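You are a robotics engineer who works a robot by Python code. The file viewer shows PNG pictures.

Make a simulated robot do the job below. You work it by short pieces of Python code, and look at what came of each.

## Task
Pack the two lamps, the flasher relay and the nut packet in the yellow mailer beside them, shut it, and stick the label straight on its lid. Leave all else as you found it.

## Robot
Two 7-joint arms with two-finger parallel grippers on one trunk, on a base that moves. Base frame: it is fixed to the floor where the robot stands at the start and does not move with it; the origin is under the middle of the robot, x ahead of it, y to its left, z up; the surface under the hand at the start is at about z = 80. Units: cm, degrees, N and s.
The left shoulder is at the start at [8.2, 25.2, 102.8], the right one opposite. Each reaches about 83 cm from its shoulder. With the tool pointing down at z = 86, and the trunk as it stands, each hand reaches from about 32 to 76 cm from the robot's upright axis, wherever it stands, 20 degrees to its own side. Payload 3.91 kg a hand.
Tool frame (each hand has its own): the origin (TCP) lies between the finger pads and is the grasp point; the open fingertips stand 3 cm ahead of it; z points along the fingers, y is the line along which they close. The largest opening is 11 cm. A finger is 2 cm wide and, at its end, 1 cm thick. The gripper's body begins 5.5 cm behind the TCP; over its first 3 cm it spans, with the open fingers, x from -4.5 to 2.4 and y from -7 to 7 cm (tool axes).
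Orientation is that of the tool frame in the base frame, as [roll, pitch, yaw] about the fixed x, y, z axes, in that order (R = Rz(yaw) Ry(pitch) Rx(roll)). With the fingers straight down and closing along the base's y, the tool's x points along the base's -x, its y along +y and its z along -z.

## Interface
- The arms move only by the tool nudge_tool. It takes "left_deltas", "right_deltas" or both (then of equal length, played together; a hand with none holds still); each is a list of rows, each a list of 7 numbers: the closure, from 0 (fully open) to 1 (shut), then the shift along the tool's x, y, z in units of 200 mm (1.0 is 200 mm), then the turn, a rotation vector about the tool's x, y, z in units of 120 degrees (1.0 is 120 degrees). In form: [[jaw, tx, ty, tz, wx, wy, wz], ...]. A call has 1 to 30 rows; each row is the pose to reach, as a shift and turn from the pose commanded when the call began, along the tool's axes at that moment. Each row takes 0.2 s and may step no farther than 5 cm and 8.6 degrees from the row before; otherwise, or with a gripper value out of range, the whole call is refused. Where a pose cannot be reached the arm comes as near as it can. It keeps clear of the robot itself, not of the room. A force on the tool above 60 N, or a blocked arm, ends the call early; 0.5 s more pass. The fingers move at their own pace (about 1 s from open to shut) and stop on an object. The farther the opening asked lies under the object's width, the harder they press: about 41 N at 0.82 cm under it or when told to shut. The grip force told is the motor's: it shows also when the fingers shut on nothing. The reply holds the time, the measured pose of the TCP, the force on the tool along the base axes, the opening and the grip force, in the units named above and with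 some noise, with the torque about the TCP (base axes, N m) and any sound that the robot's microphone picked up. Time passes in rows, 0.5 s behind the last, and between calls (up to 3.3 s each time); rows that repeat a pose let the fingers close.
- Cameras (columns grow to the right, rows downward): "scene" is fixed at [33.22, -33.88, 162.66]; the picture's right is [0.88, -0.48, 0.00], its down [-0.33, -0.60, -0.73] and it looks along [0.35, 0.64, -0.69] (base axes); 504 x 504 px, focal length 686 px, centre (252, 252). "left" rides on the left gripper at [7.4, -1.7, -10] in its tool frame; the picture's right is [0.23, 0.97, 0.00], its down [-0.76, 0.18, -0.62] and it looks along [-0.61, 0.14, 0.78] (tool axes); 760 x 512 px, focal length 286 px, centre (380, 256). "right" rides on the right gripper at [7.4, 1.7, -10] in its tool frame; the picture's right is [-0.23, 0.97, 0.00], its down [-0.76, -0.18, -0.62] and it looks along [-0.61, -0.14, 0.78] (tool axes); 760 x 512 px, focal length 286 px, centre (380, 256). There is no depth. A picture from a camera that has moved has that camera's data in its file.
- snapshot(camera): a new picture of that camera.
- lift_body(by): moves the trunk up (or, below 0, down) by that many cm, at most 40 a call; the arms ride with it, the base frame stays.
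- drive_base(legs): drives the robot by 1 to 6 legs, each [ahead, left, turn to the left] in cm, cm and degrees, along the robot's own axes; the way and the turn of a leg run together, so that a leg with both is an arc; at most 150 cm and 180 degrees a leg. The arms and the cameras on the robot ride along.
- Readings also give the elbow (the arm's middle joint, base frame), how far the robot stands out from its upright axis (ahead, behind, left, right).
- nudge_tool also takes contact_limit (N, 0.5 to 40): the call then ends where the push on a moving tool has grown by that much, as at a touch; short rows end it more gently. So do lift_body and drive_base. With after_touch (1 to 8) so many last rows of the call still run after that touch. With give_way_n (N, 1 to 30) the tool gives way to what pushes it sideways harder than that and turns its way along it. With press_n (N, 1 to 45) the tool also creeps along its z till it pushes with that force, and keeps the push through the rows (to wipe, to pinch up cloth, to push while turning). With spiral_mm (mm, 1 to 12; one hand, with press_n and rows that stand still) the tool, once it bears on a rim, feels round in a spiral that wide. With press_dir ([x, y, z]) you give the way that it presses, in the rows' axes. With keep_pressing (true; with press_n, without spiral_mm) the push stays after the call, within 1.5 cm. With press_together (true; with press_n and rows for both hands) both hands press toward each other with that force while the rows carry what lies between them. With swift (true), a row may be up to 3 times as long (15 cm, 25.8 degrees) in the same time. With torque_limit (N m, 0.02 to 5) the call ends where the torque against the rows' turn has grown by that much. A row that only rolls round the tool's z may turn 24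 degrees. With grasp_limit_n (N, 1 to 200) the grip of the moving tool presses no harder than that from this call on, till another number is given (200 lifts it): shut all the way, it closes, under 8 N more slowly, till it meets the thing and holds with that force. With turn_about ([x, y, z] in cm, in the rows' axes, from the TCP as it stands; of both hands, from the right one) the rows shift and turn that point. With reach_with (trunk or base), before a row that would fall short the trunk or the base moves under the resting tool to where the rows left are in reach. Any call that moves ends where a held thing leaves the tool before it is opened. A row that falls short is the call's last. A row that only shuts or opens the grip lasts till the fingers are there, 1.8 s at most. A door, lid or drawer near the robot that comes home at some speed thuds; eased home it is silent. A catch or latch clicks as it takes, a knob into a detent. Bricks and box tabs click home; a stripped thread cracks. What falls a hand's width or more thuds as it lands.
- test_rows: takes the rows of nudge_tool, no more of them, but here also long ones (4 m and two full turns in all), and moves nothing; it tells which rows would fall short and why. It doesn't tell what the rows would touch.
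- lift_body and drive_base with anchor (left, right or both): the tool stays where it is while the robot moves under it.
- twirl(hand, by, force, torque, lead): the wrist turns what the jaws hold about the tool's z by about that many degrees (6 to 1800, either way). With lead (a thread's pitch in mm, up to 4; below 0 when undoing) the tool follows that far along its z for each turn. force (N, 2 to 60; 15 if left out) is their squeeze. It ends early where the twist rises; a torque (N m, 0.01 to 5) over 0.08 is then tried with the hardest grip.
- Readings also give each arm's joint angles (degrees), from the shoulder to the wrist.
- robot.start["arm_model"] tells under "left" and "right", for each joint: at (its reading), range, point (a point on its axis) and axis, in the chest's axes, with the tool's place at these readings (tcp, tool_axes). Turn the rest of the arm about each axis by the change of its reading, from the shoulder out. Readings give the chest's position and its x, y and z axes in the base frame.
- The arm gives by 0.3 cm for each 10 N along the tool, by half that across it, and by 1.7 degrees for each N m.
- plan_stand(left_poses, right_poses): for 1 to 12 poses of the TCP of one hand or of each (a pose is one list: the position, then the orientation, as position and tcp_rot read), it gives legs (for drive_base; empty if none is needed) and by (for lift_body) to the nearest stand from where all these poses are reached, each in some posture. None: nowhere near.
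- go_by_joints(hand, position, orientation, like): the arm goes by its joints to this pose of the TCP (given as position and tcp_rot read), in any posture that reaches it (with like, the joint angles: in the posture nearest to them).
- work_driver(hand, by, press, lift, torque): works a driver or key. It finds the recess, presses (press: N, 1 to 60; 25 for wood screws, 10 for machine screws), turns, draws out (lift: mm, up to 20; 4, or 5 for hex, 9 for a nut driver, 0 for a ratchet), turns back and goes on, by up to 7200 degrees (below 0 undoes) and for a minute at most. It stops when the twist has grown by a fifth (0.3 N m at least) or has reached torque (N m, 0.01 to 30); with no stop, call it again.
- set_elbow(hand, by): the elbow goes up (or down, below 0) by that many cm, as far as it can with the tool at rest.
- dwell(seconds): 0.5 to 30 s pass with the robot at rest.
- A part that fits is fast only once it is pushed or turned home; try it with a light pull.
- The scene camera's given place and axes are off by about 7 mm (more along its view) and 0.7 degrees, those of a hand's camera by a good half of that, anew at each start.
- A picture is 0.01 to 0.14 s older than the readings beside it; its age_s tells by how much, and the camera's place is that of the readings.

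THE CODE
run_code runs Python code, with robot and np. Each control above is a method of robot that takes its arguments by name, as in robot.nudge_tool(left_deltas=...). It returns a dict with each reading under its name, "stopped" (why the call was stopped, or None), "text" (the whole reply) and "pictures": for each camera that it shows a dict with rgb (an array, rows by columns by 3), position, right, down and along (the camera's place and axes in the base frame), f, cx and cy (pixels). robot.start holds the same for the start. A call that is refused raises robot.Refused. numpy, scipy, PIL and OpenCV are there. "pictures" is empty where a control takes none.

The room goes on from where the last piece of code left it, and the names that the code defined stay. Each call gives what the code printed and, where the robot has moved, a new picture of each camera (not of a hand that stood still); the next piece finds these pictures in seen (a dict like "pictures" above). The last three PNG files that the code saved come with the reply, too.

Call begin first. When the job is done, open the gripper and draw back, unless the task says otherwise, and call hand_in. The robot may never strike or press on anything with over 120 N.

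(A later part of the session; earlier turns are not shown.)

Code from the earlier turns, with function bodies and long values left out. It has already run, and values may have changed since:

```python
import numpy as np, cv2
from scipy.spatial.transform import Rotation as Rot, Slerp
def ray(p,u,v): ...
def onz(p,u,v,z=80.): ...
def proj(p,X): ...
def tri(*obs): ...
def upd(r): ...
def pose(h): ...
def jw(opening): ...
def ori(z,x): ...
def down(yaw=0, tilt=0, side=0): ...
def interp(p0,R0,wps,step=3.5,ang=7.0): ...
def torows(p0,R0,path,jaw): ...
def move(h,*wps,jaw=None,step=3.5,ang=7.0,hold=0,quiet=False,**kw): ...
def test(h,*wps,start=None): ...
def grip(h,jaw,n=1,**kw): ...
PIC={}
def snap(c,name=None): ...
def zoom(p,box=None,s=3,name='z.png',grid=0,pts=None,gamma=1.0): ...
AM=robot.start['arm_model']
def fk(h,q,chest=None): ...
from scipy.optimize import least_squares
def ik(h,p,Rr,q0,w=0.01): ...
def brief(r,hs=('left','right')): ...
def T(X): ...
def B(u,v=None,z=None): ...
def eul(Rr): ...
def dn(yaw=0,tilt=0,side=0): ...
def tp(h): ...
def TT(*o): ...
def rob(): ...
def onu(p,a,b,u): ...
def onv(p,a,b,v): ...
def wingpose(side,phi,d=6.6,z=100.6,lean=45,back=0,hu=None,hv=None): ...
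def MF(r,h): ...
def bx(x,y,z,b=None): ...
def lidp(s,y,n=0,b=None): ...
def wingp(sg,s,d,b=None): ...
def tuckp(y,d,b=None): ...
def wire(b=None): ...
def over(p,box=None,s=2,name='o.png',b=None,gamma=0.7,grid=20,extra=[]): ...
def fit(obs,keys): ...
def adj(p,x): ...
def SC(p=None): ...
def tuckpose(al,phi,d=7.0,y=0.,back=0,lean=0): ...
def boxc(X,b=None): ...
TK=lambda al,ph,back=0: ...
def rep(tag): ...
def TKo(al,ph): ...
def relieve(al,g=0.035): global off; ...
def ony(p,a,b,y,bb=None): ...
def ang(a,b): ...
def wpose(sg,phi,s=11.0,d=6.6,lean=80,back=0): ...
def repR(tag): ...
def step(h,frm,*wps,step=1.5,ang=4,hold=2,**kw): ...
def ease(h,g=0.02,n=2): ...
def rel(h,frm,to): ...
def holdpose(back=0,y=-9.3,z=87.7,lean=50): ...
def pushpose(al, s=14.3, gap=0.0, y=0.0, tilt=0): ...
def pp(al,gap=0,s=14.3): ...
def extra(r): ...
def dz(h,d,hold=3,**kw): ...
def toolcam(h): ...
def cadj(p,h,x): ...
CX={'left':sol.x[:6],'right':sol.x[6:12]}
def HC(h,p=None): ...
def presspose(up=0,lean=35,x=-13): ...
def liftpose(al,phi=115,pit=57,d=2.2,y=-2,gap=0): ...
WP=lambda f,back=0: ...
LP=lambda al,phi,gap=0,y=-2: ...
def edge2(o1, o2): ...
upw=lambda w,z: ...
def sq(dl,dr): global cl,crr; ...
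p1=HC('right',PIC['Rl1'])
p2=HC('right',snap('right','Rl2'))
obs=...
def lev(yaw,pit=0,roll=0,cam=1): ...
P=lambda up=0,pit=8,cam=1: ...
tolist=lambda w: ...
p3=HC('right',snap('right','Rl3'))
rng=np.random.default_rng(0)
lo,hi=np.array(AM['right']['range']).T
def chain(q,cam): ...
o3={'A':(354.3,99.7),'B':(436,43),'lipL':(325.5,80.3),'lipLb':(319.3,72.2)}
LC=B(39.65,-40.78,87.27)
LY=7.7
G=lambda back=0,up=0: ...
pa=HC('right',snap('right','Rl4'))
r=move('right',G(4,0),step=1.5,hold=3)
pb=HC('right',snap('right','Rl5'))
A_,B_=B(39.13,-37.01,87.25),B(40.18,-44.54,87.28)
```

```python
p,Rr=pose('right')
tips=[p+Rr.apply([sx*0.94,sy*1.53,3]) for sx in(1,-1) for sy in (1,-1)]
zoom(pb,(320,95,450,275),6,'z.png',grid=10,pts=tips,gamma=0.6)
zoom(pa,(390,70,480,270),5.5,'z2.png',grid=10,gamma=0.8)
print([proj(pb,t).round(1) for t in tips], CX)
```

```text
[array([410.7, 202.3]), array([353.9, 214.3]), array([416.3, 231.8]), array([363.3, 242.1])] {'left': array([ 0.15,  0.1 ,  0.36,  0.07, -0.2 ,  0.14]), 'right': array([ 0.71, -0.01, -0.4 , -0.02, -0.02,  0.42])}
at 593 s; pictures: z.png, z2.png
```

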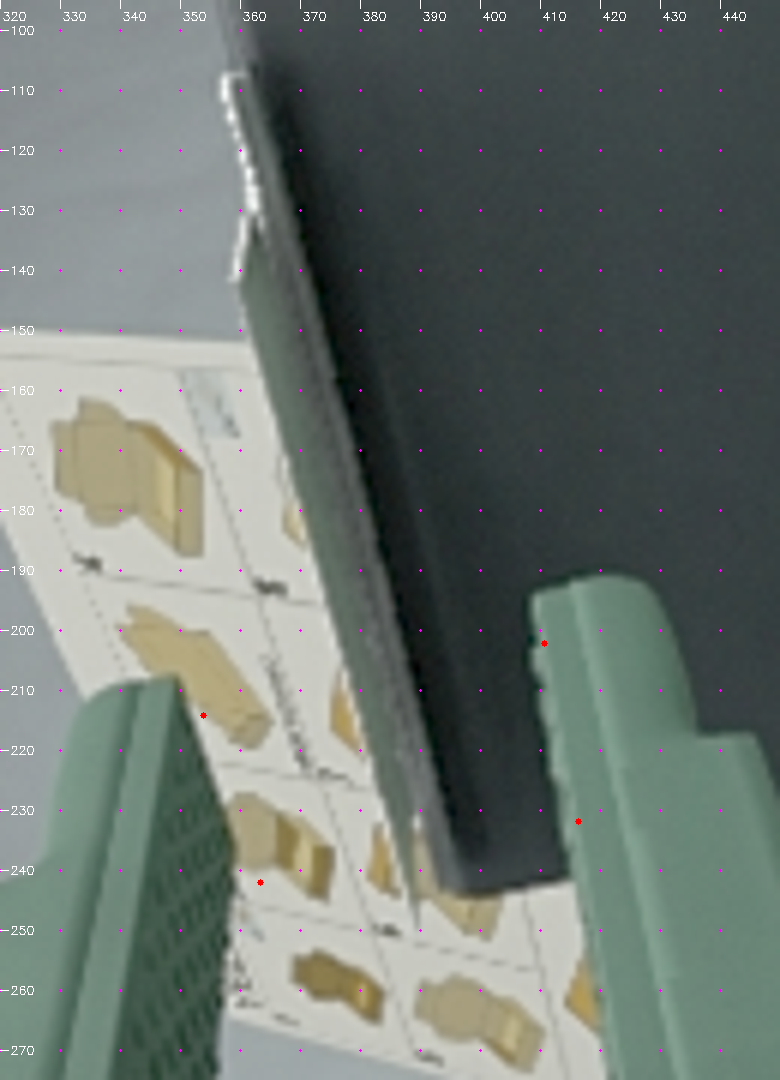

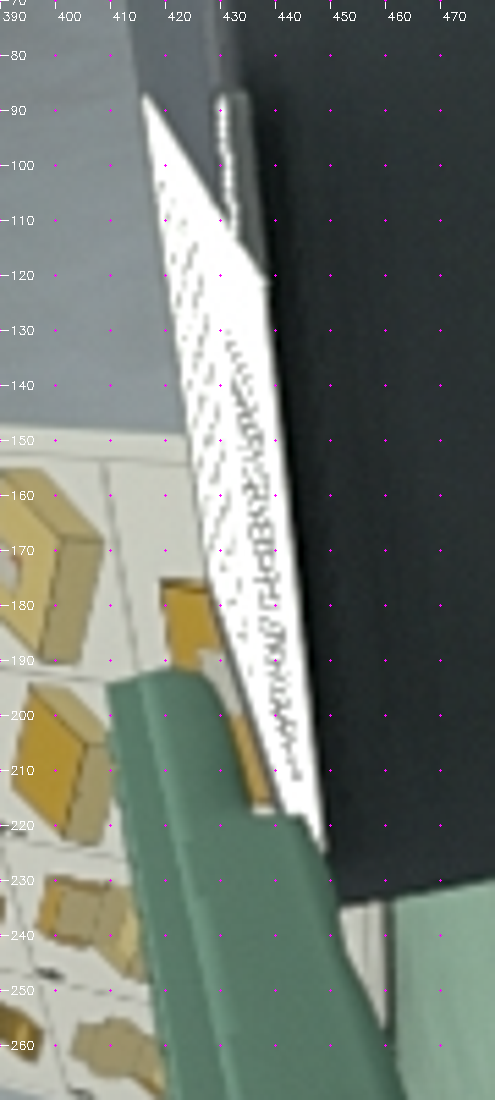

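```python
raw={k:PIC[k] for k in ['Rl1','Rl2','Rl3','Rl4','Rl5']}
O=[('Rl1',k,v[0]) for k,v in obs.items()]+[('Rl2',k,v[1]) for k,v in obs.items()]+[('Rl3',k,v) for k,v in o3.items()]+[('Rl3','B',(436,43))]
O+=[('Rl4','B',(438.3,120.7)),('Rl4','C',(415.8,86.8)),('Rl4','D',(428.3,177.5)),('Rl4','lipR',(430.3,87.3)),('Rl5','B',(359,142)),('Rl5','A',(389.6,249)),('Rl5','lipR',(357.2,107.5))]
TIP=[((1,1),(408.5,194)),((1,-1),(349.3,208)),((-1,-1),(359,235))]
def labpts(x):
    c=B(x[0],x[1],x[2]);a=np.radians(x[3]);e=B(np.cos(a),np.sin(a),0);f=B(-np.sin(a),np.cos(a),0);W,L=x[4],x[5];ov,lw,lb=x[6:9]
    zl=B(0,0,-0.05)
    return {'A':c+f*W/2,'B':c-f*W/2,'C':c-f*W/2+e*L,'D':c+f*W/2+e*L,'lipL':c+e*ov+f*lw+zl,'lipR':c+e*ov-f*lw+zl,'lipLb':c+e*(ov+lb)+f*lw+zl,'lipRb':c+e*(ov+lb)-f*lw+zl}
pB,RB=pose('right')
def res(x):
    cx=x[:6];Lp=labpts(x[6:15]);out=[]
    P_={k:cadj(v,'right',cx) for k,v in raw.items()}
    for i,(k,v) in enumerate(P_.items()):
        d=x[17+6*i:23+6*i];v=dict(v);Rd=Rot.from_rotvec(np.radians(d[3:]))
        v['position']=np.array(v['position'])+d[:3]
        for kk in('right','down','along'): v[kk]=Rd.apply(v[kk])
        P_[k]=v;out+=list(d[:3]/(0.1 if i<3 else 0.15))+list(d[3:]/0.15)
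    for k,n,uv in O: out+=list((proj(P_[k],Lp[n])-uv)/0.6)
    pc=cadj(raw['Rl5'],'right',cx)
    for (sx,sy),uv in TIP: out+=list((proj(pc,pB+RB.apply([sx*x[15],sy*1.53,x[16]]))-uv)/0.7)
    out+=[(x[15]-0.96)/0.04,(x[16]-3)/0.08]+list(cx[:3]/0.5)+list(cx[3:]/0.4)
    return np.array(out)
x0=np.r_[CX['right'],39.65,-40.78,87.27,7.7,7.6,11.4,2.4,4.9,0.7,0.94,3,np.zeros(30)]
s=least_squares(res,x0);print(s.x[:6].round(2),s.x[6:17].round(2));print(s.x[17:].reshape(5,6).round(2));print(np.sqrt(np.mean(s.fun**2)),s.fun[30:].round(1))
```

```text
[ 0.12  0.02 -0.45 -0.13  0.53  0.3 ] [ 39.75 -40.65  87.66   7.97   7.47  11.14   2.38   4.89   0.72   0.92   3.03]
[[-0.01  0.04  0.1   0.05 -0.02  0.02]
 [-0.1  -0.11 -0.12 -0.05  0.19 -0.14]
 [ 0.11  0.1  -0.07  0.11 -0.13 -0.01]
 [ 0.21  0.2   0.1  -0.04  0.01 -0.03]
 [-0.22 -0.27  0.1   0.06 -0.04  0.07]]
0.8005052912101891 [-0.1 -0.5 -0.1 -0.1 -0.5 -0.2  1.5 -0.   0.4  0.6 -0.5  0.5 -0.1  0.5 -0.2 -0.4 -0.6  0.6  0.1 -0.1 -0.2 -0.5 -0.2 -0.1 -0.2  0.3 -0.1 -1.1  0.5  0.   0.
 -0.3 -0.2 -0.2 -0.4 -0.2 -0.1  0.5  0.6 -0.4 -0.4 -0.2  0.1  0.4  0.8  2.   0.1 -2.7 -0.8 -0.3  0.4 -2.1 -0.2  1.9 -0.5  0.8 -1.   1.1  1.1 -1.3  1.   0.9
 -0.9  0.4  0.2  0.  -0.9 -0.3  1.3  0.8]
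at 593 s; pictures: none, as the robot has not moved
```

```python
CXr_old=CX['right'].copy(); CX['right']=s.x[:6].copy()
LC=B(39.75,-40.65,87.55); LY=7.8
r=move('right',G(2.3,0),step=0.7,hold=4,contact_limit=3)
pc=HC('right',snap('right','Rl6'))
p,Rr=pose('right');print(T(p),T(G(2.3)[0]))
Lp=labpts(s.x[6:15])
tips=[p+Rr.apply([sx*0.94,sy*1.53,3]) for sx in(1,-1) for sy in (1,-1)]
zoom(pc,(320,95,450,285),6,'z.png',grid=10,pts=tips+[Lp['A'],Lp['B'],Lp['lipR']],gamma=0.6)
```

```text
right: pos [43.38, -33.48, 87.67] rot [-90.0, 0.2, -71.1] F [0.3, 0.1, 0.1] T [0.02, -0.01, -0.02] open 3.06 grip 0.0
  {'stopped': None, 't': 594.9, "right joints allow a turn about the tool's z of": [120.0, -230.0]}
  q [78.2, 70.1, -112.3, 105.9, -69.2, -59.8, 55.0] elbow [13.94, -56.87, 110.75]
[ 36.27 -41.08  87.67] [ 36.38 -41.11  87.55]
at 595 s; pictures: scene, right, z.png
```

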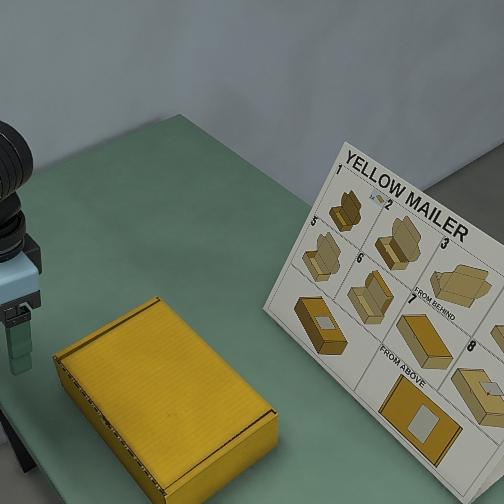

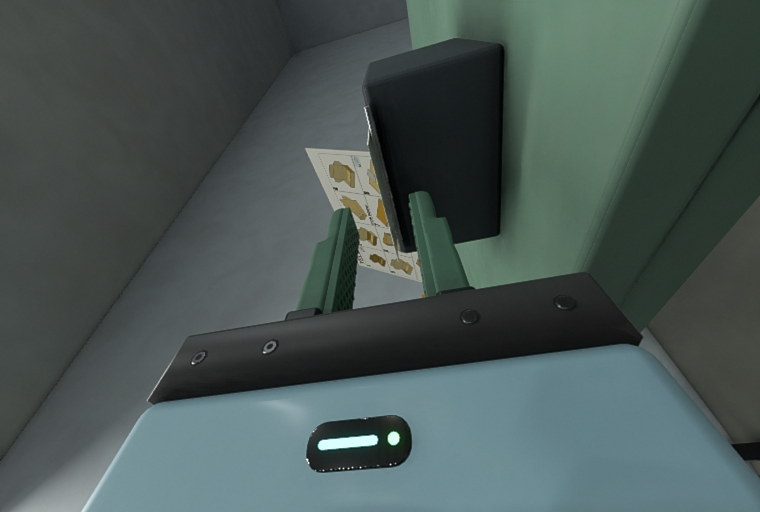

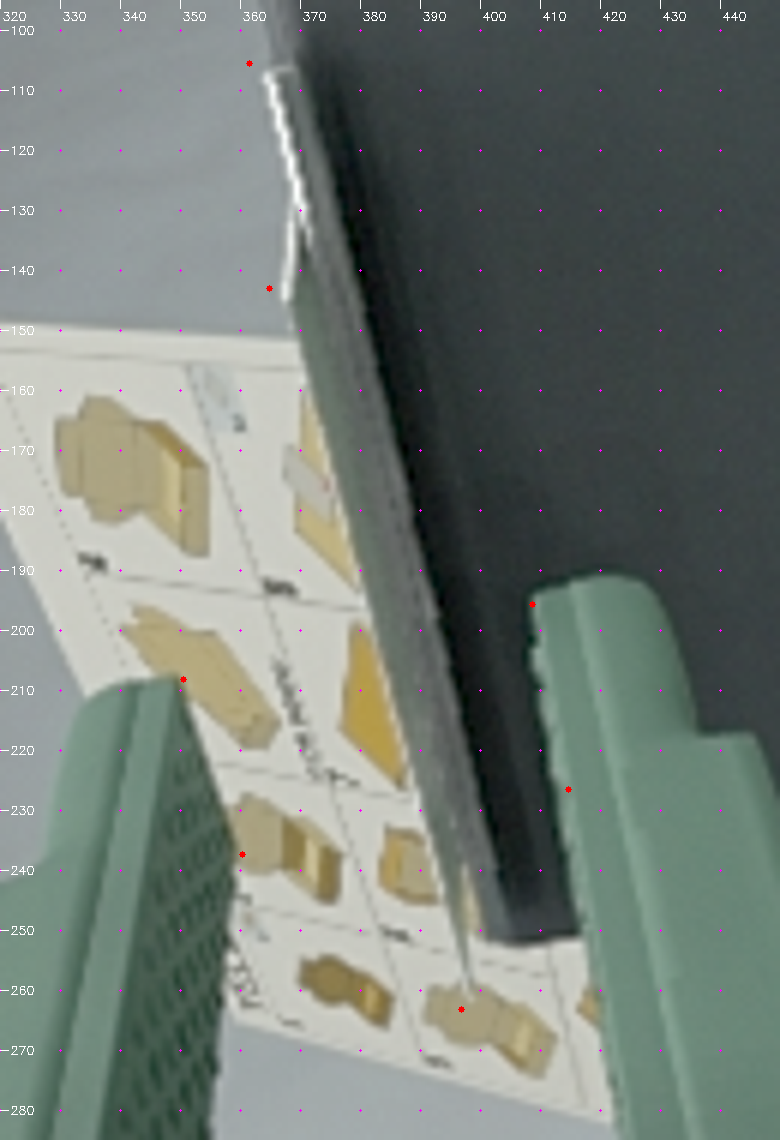

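```python
def toolxz(pc,p,Rr,uvA,uvB,W=7.6):
    def f(x):
        return np.r_[proj(pc,p+Rr.apply([x[0]-W/2,x[1],x[2]]))-uvA,proj(pc,p+Rr.apply([x[0]+W/2,x[1],x[2]]))-uvB]
    s_=least_squares(f,[0,0,3]);return s_.x.round(2),s_.fun.round(1)
print(toolxz(pc,p,Rr,(398.5,262),(367.7,145)))
r=move('right',G(0.15,0),jaw=jw(1.4),step=0.4,hold=5,contact_limit=2.5)
pc=HC('right',snap('right','Rl7'))
p,Rr=pose('right');print(T(p),T(G(0.15)[0]))
zoom(pc,(320,95,450,295),5.5,'z.png',grid=10,gamma=0.6)
```

```text
(array([-0.29,  0.05,  4.12]), array([-0.4,  0.1,  0.3, -0.1]))
 right: pos [45.53, -32.93, 87.62] rot [-89.8, -0.1, -71.3] F [-0.3, 0.3, -0.1] T [-0.01, 0.0, 0.02] open 1.36 grip 0.1
  {'stopped': None, 't': 597.3, "right joints allow a turn about the tool's z of": [120.0, -230.0]}
  q [78.6, 67.5, -110.8, 102.3, -68.0, -58.4, 55.3] elbow [15.31, -55.98, 109.93]
[ 38.48 -40.95  87.62] [ 38.51 -40.82  87.55]
at 597 s; pictures: scene, right, z.png
```

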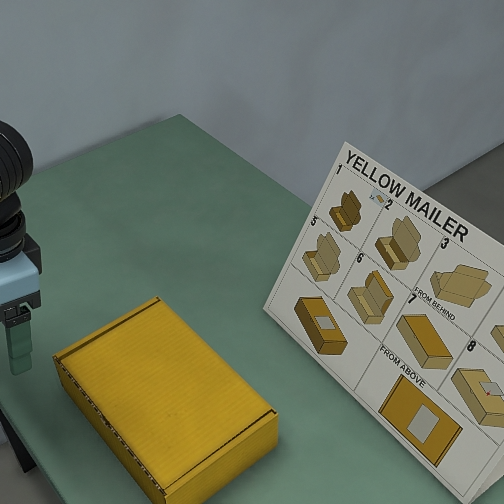

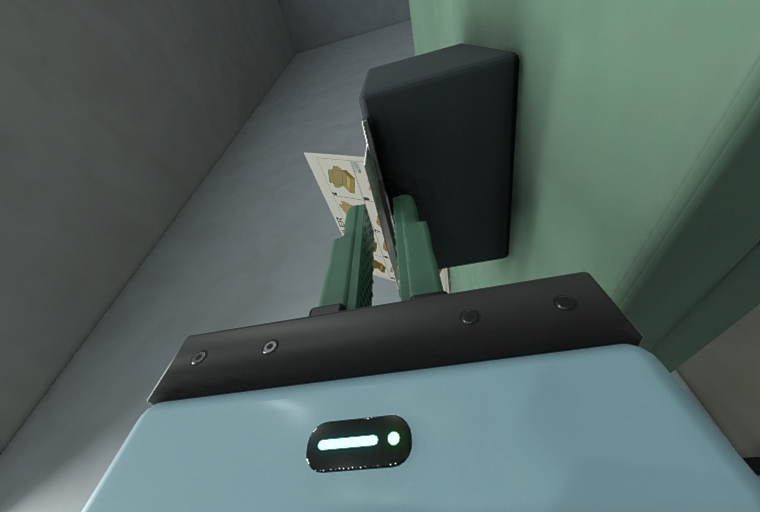

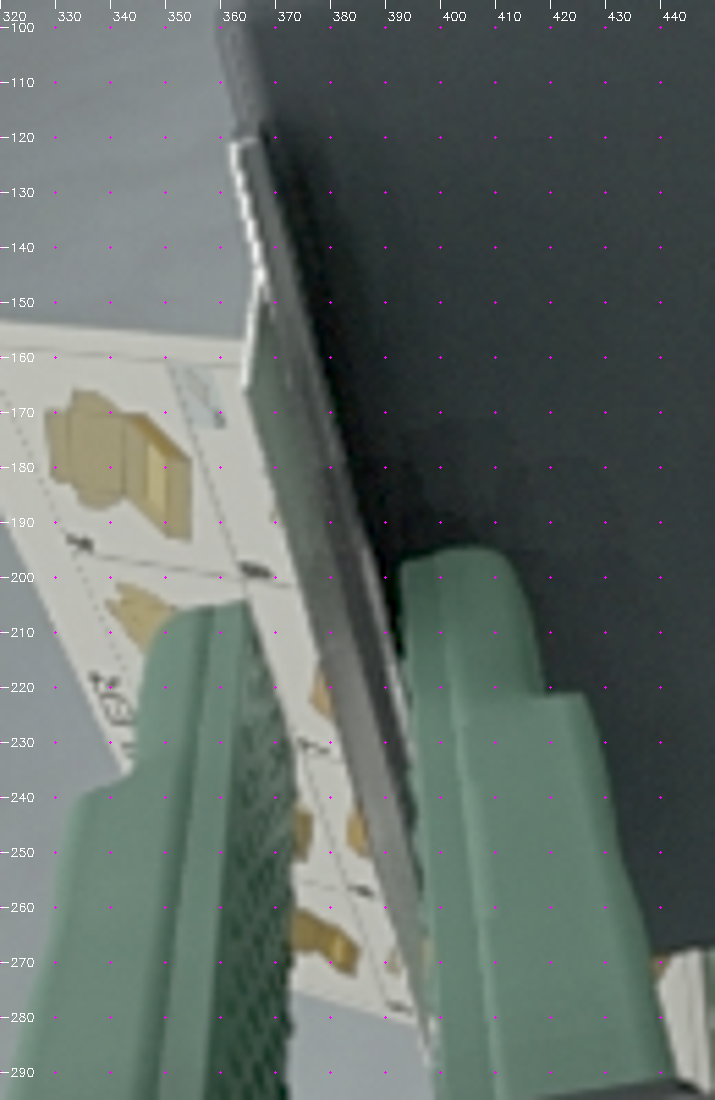

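```python
w=[(B(38,0,110),dn(-30,0)),(B(41,-24,106),dn(-70,0))]
test('left',*w)
```

```text
left hand would fall short: row 2 (row 2: the arm would meet the robot's body; short by 9.5 cm and 15.0 degrees; no clear posture reaches the last pose from here; it does with the base 7.1 cm ahead and -7.1 to the left; it does with the tool turned by [-26.0, -15.0, 0.0] degrees about the base axes; with reach_with the robot looks for a place from which the rows are in reach)
at 597 s; pictures: scene
```

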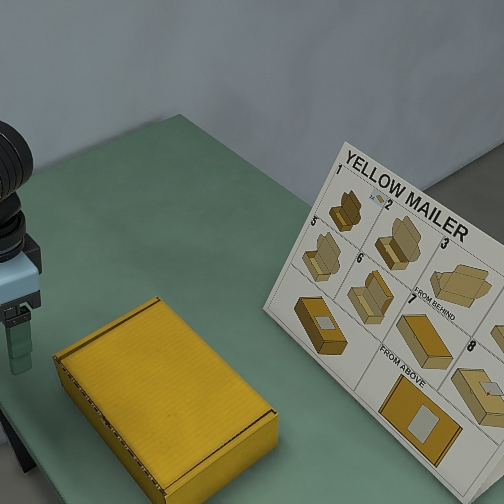

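```python
w=[(B(38,0,110),dn(0,0,-20)),(B(41,-24,107),dn(0,-8,-40))]
r=test('left',*w)
if 'every row' in r['text']:
    r=move('left',*w,step=3,ang=6,hold=3)
    print(tp('right'))
    pl=HC('left',snap('left','Ll1'))
    print(proj(pl,LC))
    u0,v0=proj(pl,LC).astype(int)
    zoom(pl,(u0-80,max(0,v0-70),u0+80,v0+110),6,'z.png',grid=10,gamma=0.7)
```

```text
every row is in reach
 left: pos [44.75, -15.84, 106.92] rot [-140.1, -6.0, -174.1] F [-0.4, 0.8, -0.1] T [0.0, 0.03, -0.01] open 7.99 grip 0.1
  {'stopped': None, 't': 600.9, "left joints allow a turn about the tool's z of": [220.0, -130.0]}
  q [107.0, -15.0, -72.5, 40.6, 103.8, -72.3, 48.1] elbow [20.75, 14.86, 117.47]
[ 38.48 -40.97  87.62]
[372.22 134.15]
at 601 s; pictures: scene, left, z.png
```

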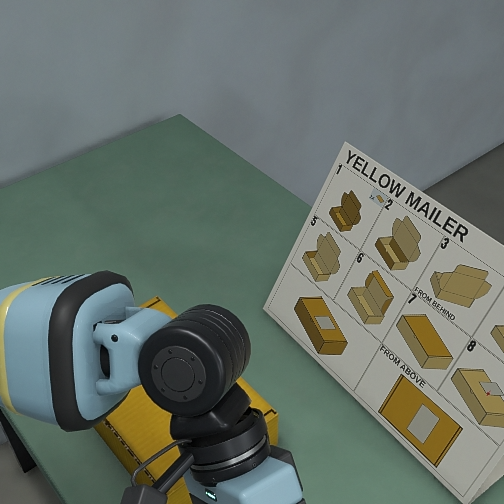

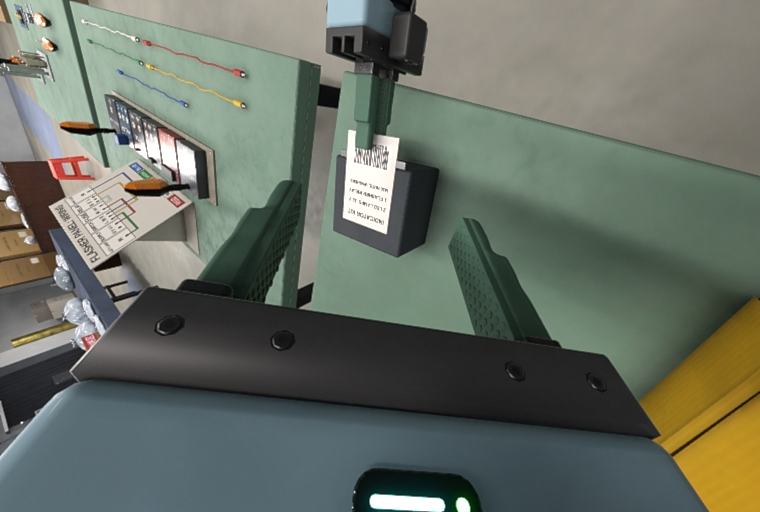

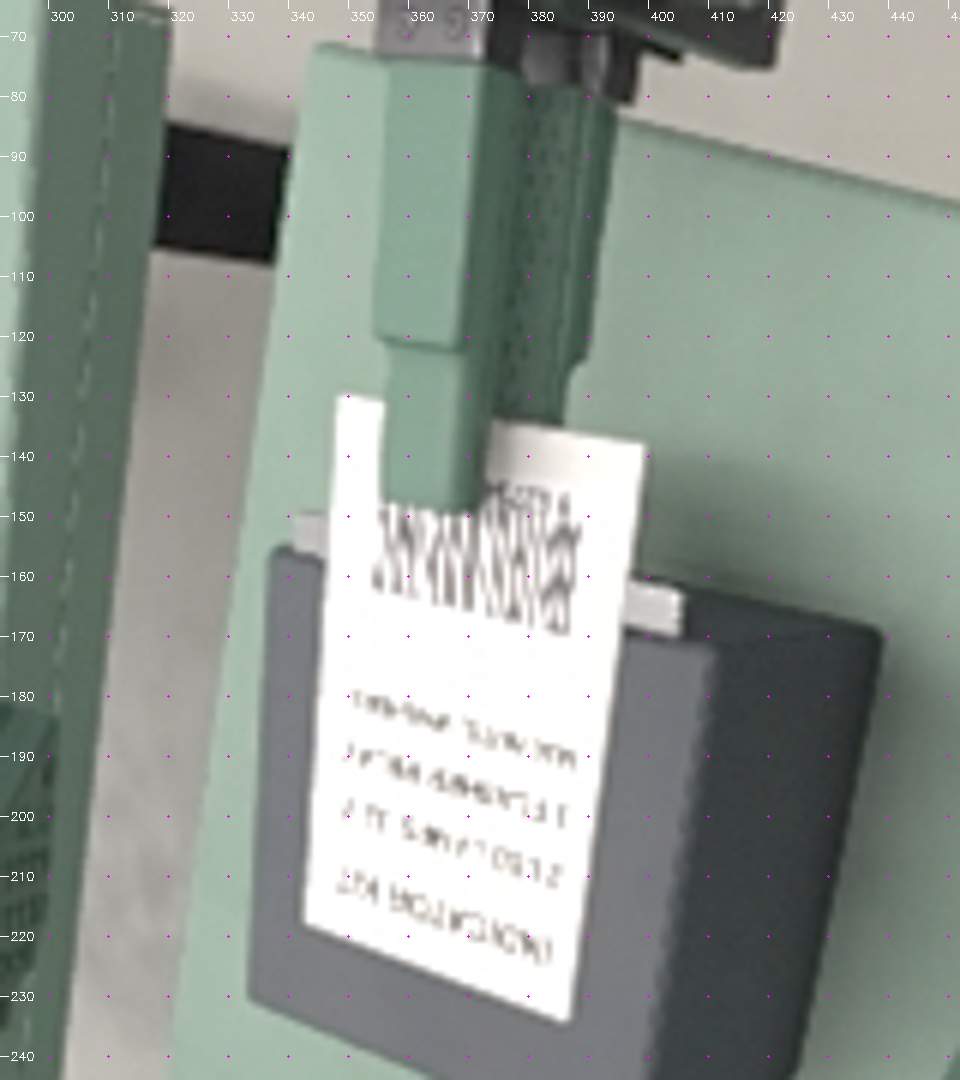

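```python
r=grip('right',1.0,3,grasp_limit_n=25)
brief(r,('right',))
gp=pose('right')
Lp0=HC('left',snap('left','Ll2'))
c0=gp; c1=(gp[0]+B(-0.1,0,0.7),gp[1])
r=step('right',c0,c1,step=0.2,hold=4,contact_limit=4)
brief(r,('right',)); print(extra(r))
pl=HC('left'); zoom(pl,(292,64,452,244),5,'z.png',grid=10,gamma=1.0)
zoom(HC('right'),(300,60,480,300),4,'z2.png',grid=20,gamma=0.6)
```

```text
 right: pos [45.53, -32.94, 87.63] rot [-89.8, -0.1, -71.3] F [1.0, -1.0, -0.3] T [0.02, 0.0, -0.02] open 0.02 grip 7.1
  {'stopped': None, 't': 606.5, "right joints allow a turn about the tool's z of": [120.0, -230.0]}
  q [79.0, 68.0, -110.6, 103.1, -67.9, -58.1, 54.9] elbow [15.06, -56.3, 109.83]
 right: pos [45.53, -32.94, 87.63] rot [-89.8, -0.1, -71.3] F [1.0, -1.0, -0.3] T [0.02, 0.0, -0.02] open 0.02 grip 7.1
  {'stopped': None, 't': 606.5, "right joints allow a turn about the tool's z of": [120.0, -230.0]}
  q [79.0, 68.0, -110.6, 103.1, -67.9, -58.1, 54.9] elbow [15.06, -56.3, 109.83]
 right: pos [45.41, -32.87, 88.2] rot [-89.8, -0.1, -71.3] F [0.6, 1.2, 0.8] T [0.03, 0.01, 0.02] open 0.02 grip 6.7
  {'stopped': None, 't': 608.3, "right joints allow a turn about the tool's z of": [120.0, -230.0]}
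  q [80.4, 68.4, -111.9, 104.0, -67.2, -58.3, 54.4] elbow [15.12, -56.33, 110.4]
[]
at 608 s; pictures: scene, right, z.png, z2.png
```

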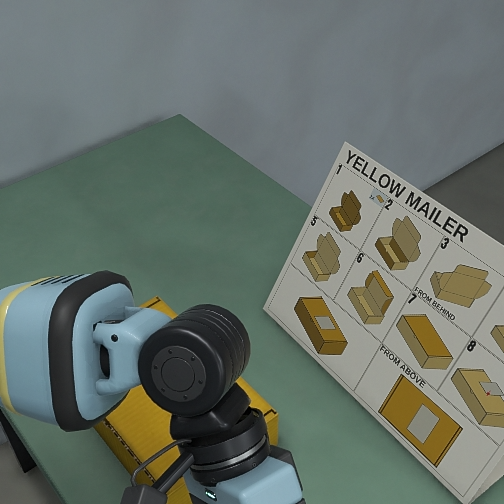

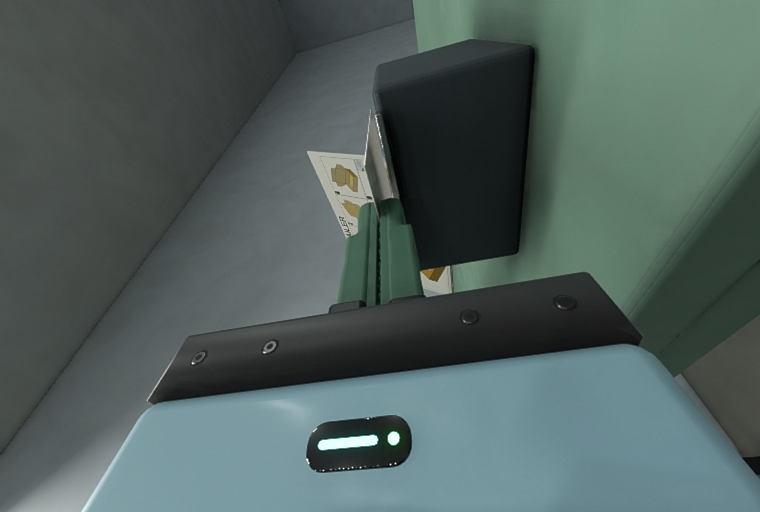

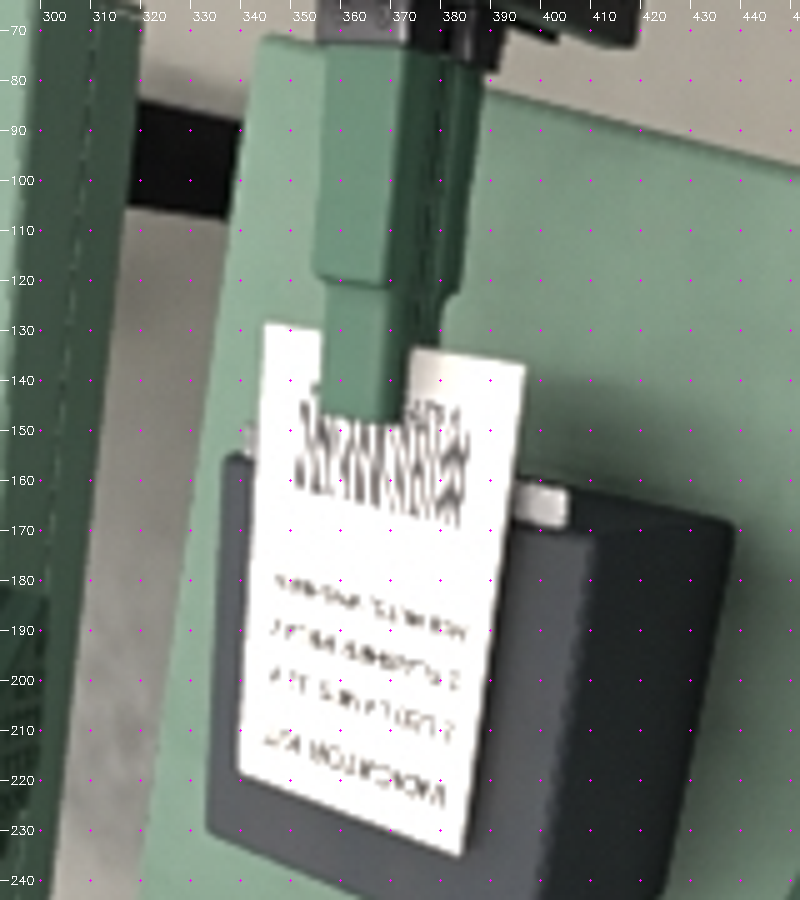

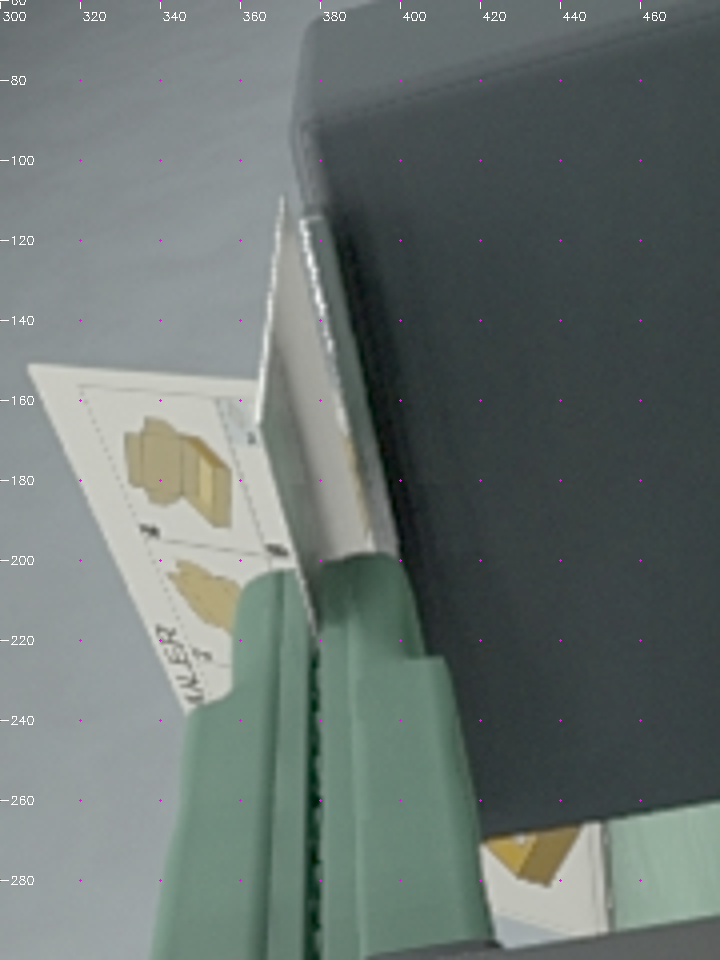

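```python
c2=(gp[0]+B(-0.5,0,7),gp[1])
r=step('right',c1,c2,step=0.8,hold=4)
brief(r,('right',)); print(extra(r))
pl=HC('left',snap('left','Ll3')); pr=HC('right',snap('right','Rl8')); PR8=pose('right')
zoom(pl,(260,60,440,260),5,'z.png',grid=10,gamma=1.0)
zoom(pr,(340,90,430,240),7,'z2.png',grid=10,gamma=0.7)
```

```text
right: pos [45.13, -33.03, 94.59] rot [-89.8, -0.1, -71.3] F [0.6, 0.4, 0.3] T [0.02, -0.05, -0.03] open 0.02 grip 7.3
  {'stopped': None, 't': 610.8, "right joints allow a turn about the tool's z of": [120.0, -220.0]}
  q [84.9, 76.2, -108.1, 114.4, -61.8, -52.1, 47.3] elbow [12.58, -58.51, 113.44]
[]
at 611 s; pictures: scene, right, z.png, z2.png
```

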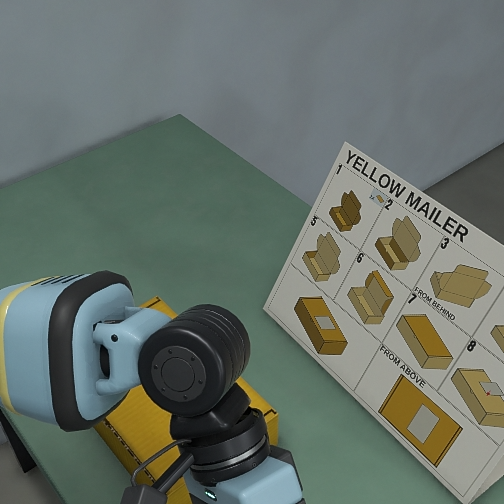

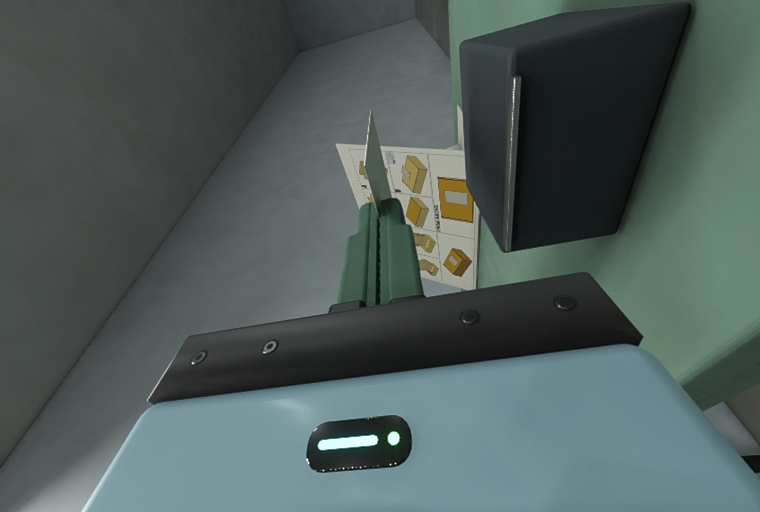

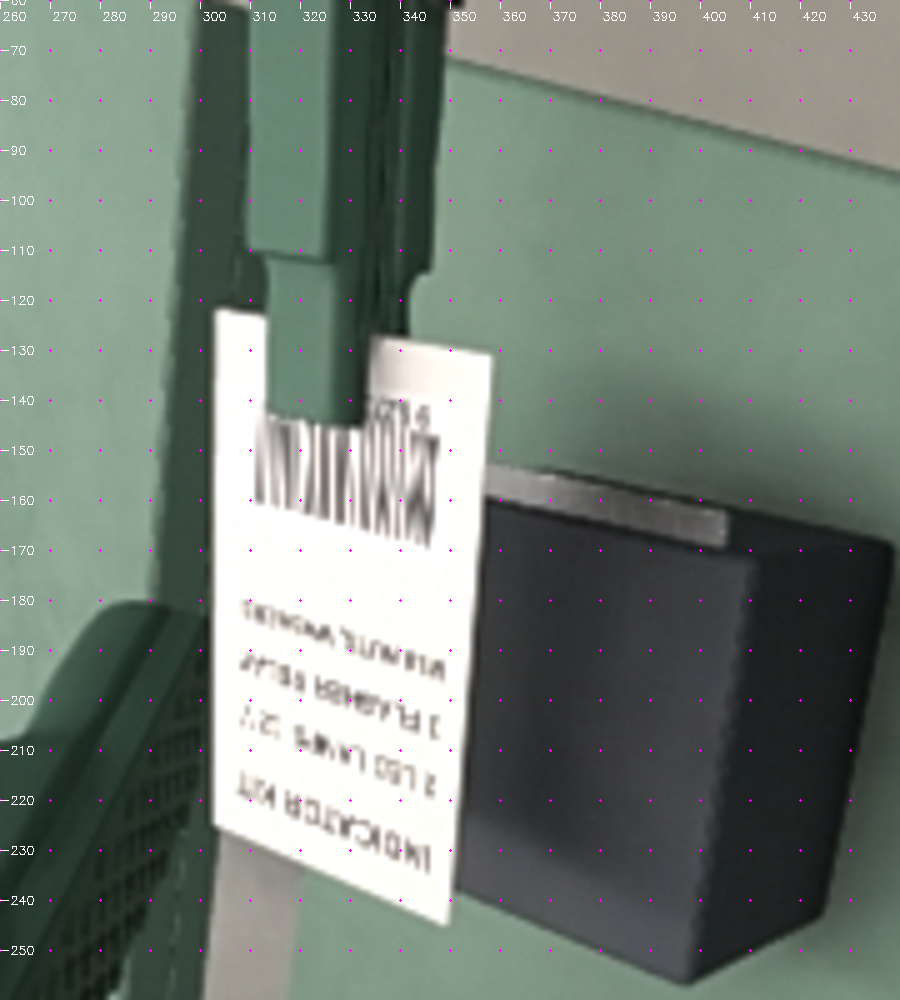

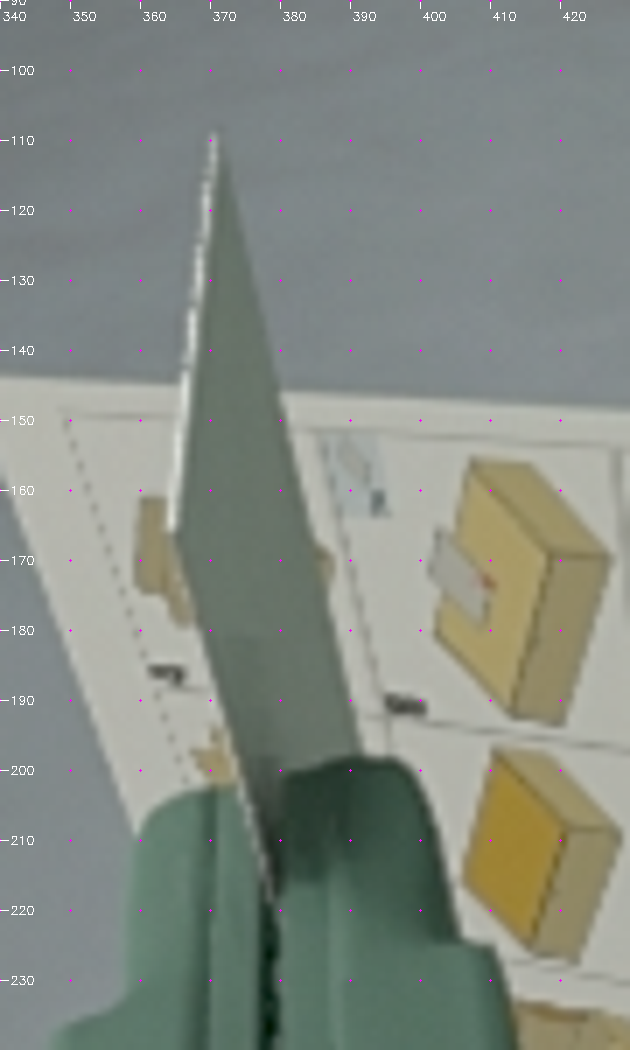

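```python
r=move('left',(B(38,0,110),dn(0,0,-20)),(B(44,22,110),dn(0,0,-20)),step=3,ang=6,hold=1,quiet=True)
r=move('right',(B(37,-30,97),lev(4,cam=-1)),(B(38,-8,97),lev(0.6,cam=-1)),step=2.5,hold=1)
r=upd(robot.drive_base(legs=[[5,4,0]]))
print(r['stopped'],rob(),tp('left'),tp('right'),extra(r))
pl=HC('left',snap('left','Ll3')) if False else None
pl=HC('left',PIC['Ll3']); p,Rr=PR8
for k,uv in {'A':(358.4,131),'B':(303,121.7),'C':(302.6,225),'D':(349.4,245.2)}.items():
    print(k,Rr.inv().apply(onz(pl,*uv,p[2])-p).round(2))
```

```text
right: pos [38.58, -0.74, 96.78] rot [-90.0, -0.2, -78.2] F [-0.8, 0.2, -0.6] T [0.04, 0.01, 0.0] open 0.02 grip 7.0
  {'stopped': None, 't': 618.2, "right joints allow a turn about the tool's z of": [210.0, -230.0]}
  q [81.7, 23.0, -101.0, 113.2, -33.2, -94.8, 8.4] elbow [26.08, -34.12, 102.86]
None [-8.32  1.05  0.4 ] [ 49.16  26.09 109.71] [42.63 -3.95 96.66] []
A [-4.07 -0.    1.2 ]
B [3.58 0.01 1.23]
C [ 3.63  0.05 12.67]
D [-4.07  0.04 12.57]
at 620 s; pictures: scene, right, left
```

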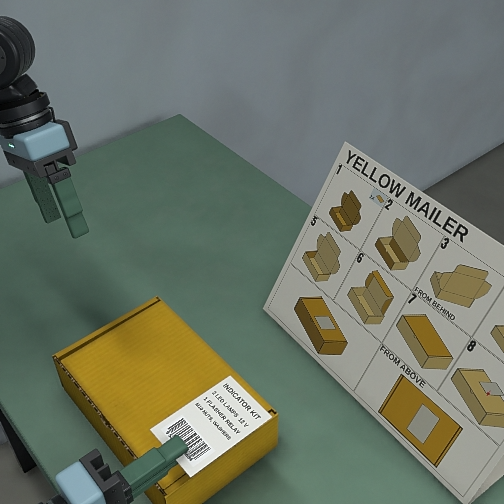

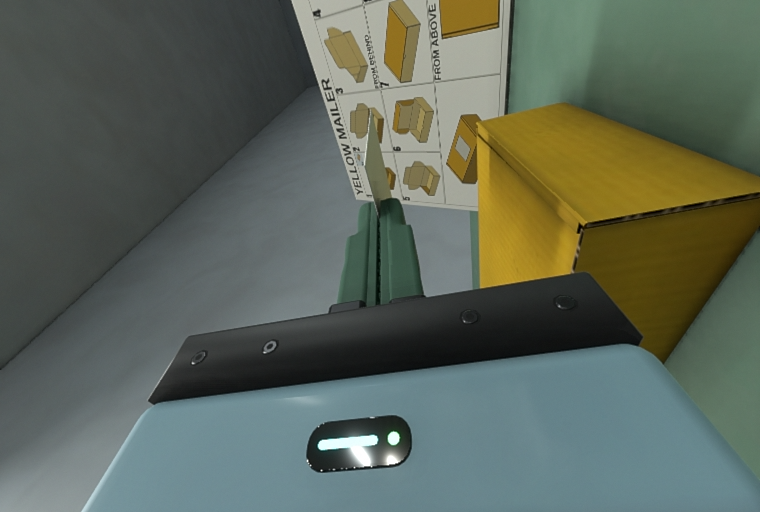

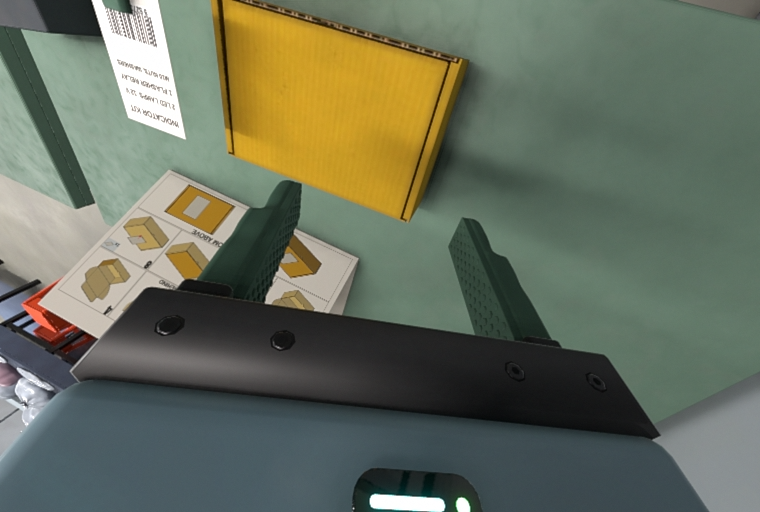

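```python
Hh=cv2.getPerspectiveTransform(np.float32([[605,468],[914,742],[780,936],[492,660]]),np.float32([[8.9,13.87],[8.9,-13.87],[-8.9,-13.87],[-8.9,13.87]]))
c_=cv2.perspectiveTransform(np.float32([[[715,620],[797,695],[717,820],[635,743]]]),Hh)[0];print(c_.round(2),c_.mean(0))
ps=SC(PIC['Sd'])
C4={'RB':(278.2,413.8),'RF':(166.3,497.3),'LF':(52,356.3),'LB':(157.2,295.7),'lFL':(59.8,360.6),'lFR':(162.5,489.5),'lBR':(271,408.8),'lBL':(161.3,300)}
W4={k:T(onz(ps,*v,87.45)) for k,v in C4.items()}
for k,v in W4.items(): print(k,v.round(2))
ang=lambda a,b_:np.degrees(np.arctan2((b_-a)[1],(b_-a)[0]))
print(ang(W4['RF'],W4['RB']),ang(W4['LF'],W4['LB']),ang(W4['RF'],W4['LF'])-90,ang(W4['RB'],W4['LB'])-90,ang(W4['lFR'],W4['lBR']),ang(W4['lFL'],W4['lBL']))
print(np.mean([W4[k] for k in ('RB','RF','LF','LB')],0))
ps=SC(snap('scene','Se'));PRe=pose('right')
zoom(ps,(135,365,285,490),8,'z.png',grid=10)
```

```text
[[ 5.79  1.53]
 [ 5.72 -5.89]
 [-5.65 -6.03]
 [-5.69  1.68]] [ 0.04 -2.18]
RB [60.58 -3.24 87.45]
RF [43.03 -3.64 87.45]
LF [42.36 23.85 87.45]
LB [60.1  24.32 87.45]
lFL [42.85 22.48 87.45]
lFR [43.23 -2.55 87.45]
lBR [60.36 -2.07 87.45]
lBL [60.09 23.17 87.45]
1.3184222718241667 1.5005664264179066 1.402324884914151 0.9967007324109147 1.587390557205495 2.3113873547815076
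[51.52 10.32 87.45]
at 620 s; pictures: z.png
```

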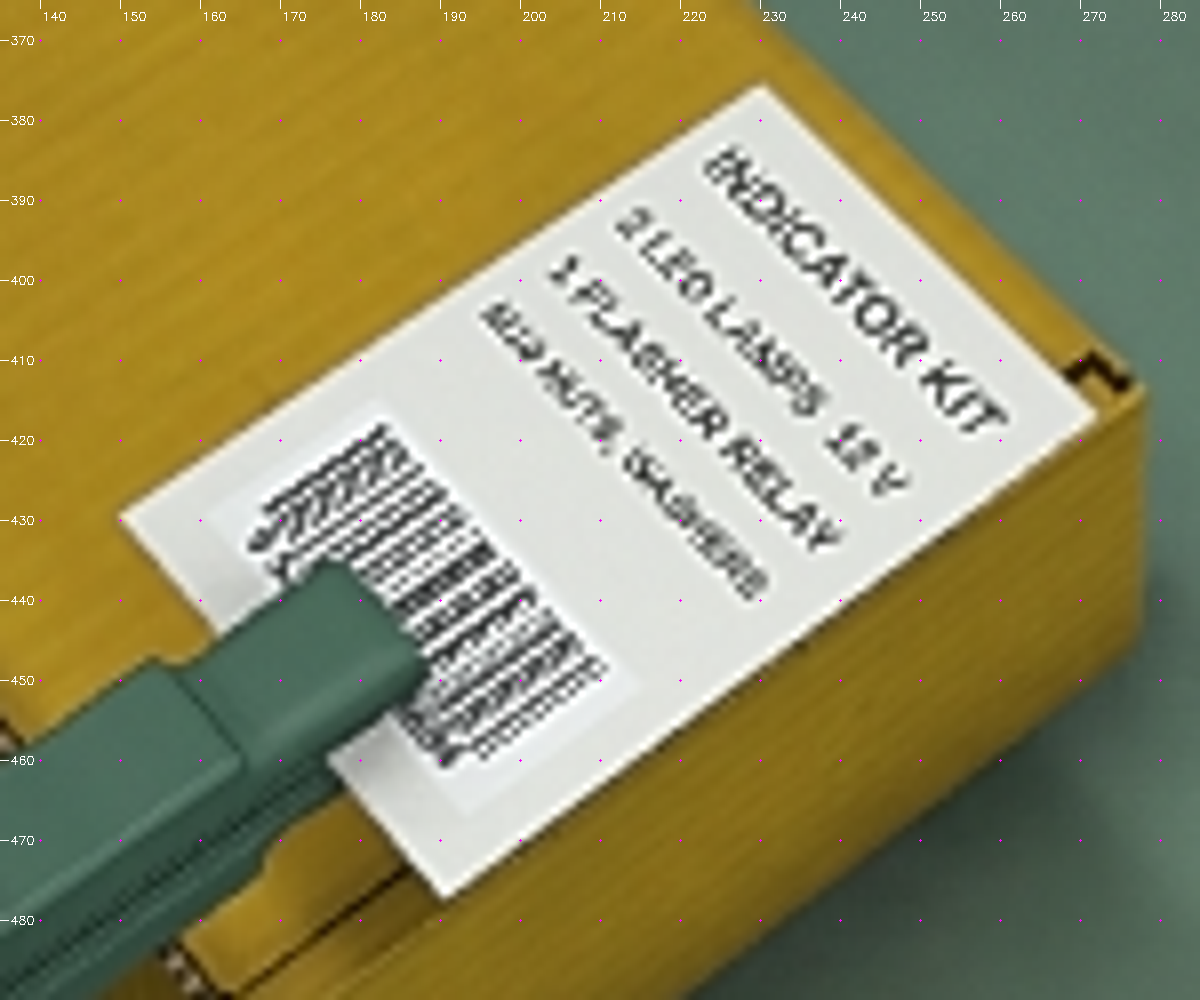

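```python
p,Rr=PRe
for k,uv in {'A':(149.6,429.5),'B':(190.5,477.6),'C':(272.3,416.6),'D':(230.3,375.2)}.items():
    print(k,Rr.inv().apply(onz(ps,*uv,p[2])-p).round(2))
BY=1.3; BC=B(51.52,10.32,87.42)
eu=B(np.cos(np.radians(BY)),np.sin(np.radians(BY)),0); ev=B(-np.sin(np.radians(BY)),np.cos(np.radians(BY)),0)
FE=BC-2.0*ev+5.7*eu
def PL(up=0,pit=9,dy=0,d=(0,0)):
    Rr=lev(BY+dy,pit,cam=-1);return FE+B(0,0,up)+eu*d[0]+ev*d[1]-Rr.apply([-0.235,0,12.6]),Rr
print(T(PL()[0]))
r=test('right',PL(6),PL(0),(PL(0)[0]-eu*7,PL(0)[1]))
wl=[(B(54,16,110),dn(BY,-15,-10))]
r2=test('left',*wl,(B(57.5,8.4,100),dn(BY)),(B(57.5,8.4,90),dn(BY)))
if 'every' in r['text'] and 'every' in r2['text']:
    r=move('right',PL(6),PL(1.5),step=1.5,ang=3,hold=3)
    r=move('left',*wl,step=3,hold=3)
    ps=SC(snap('scene','Sf'));pl=HC('left',snap('left','Lf'));PRf=pose('right')
    zoom(ps,(40,285,290,504),4.5,'z.png',grid=10)
```

```text
A [-3.58 -0.03  1.44]
B [4.04 0.01 1.51]
C [ 3.89 -0.05 12.97]
D [-3.66 -0.09 12.92]
[44.83  7.93 89.39]
every row is in reach
every row is in reach
 right: pos [42.58, 16.15, 90.81] rot [-98.9, -0.2, -77.9] F [-1.2, -0.2, -0.1] T [-0.03, 0.01, -0.01] open 0.02 grip 6.7
  {'stopped': None, 't': 622.7, "right joints allow a turn about the tool's z of": [190.0, -170.0]}
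  q [76.9, 2.5, -97.4, 88.3, -25.3, -88.4, 8.1] elbow [28.08, -17.5, 99.86]
 left: pos [50.06, 25.75, 110.09] rot [-169.8, -14.8, -170.7] F [0.5, 0.2, -0.5] T [-0.04, 0.0, -0.04] open 7.99 grip 0.0
  {'stopped': None, 't': 624.5, "left joints allow a turn about the tool's z of": [190.0, -150.0]}
  q [117.2, 7.1, -81.7, 28.8, 100.7, -109.7, 25.2] elbow [23.73, 32.4, 122.89]
at 624 s; pictures: scene, right, left, z.png
```

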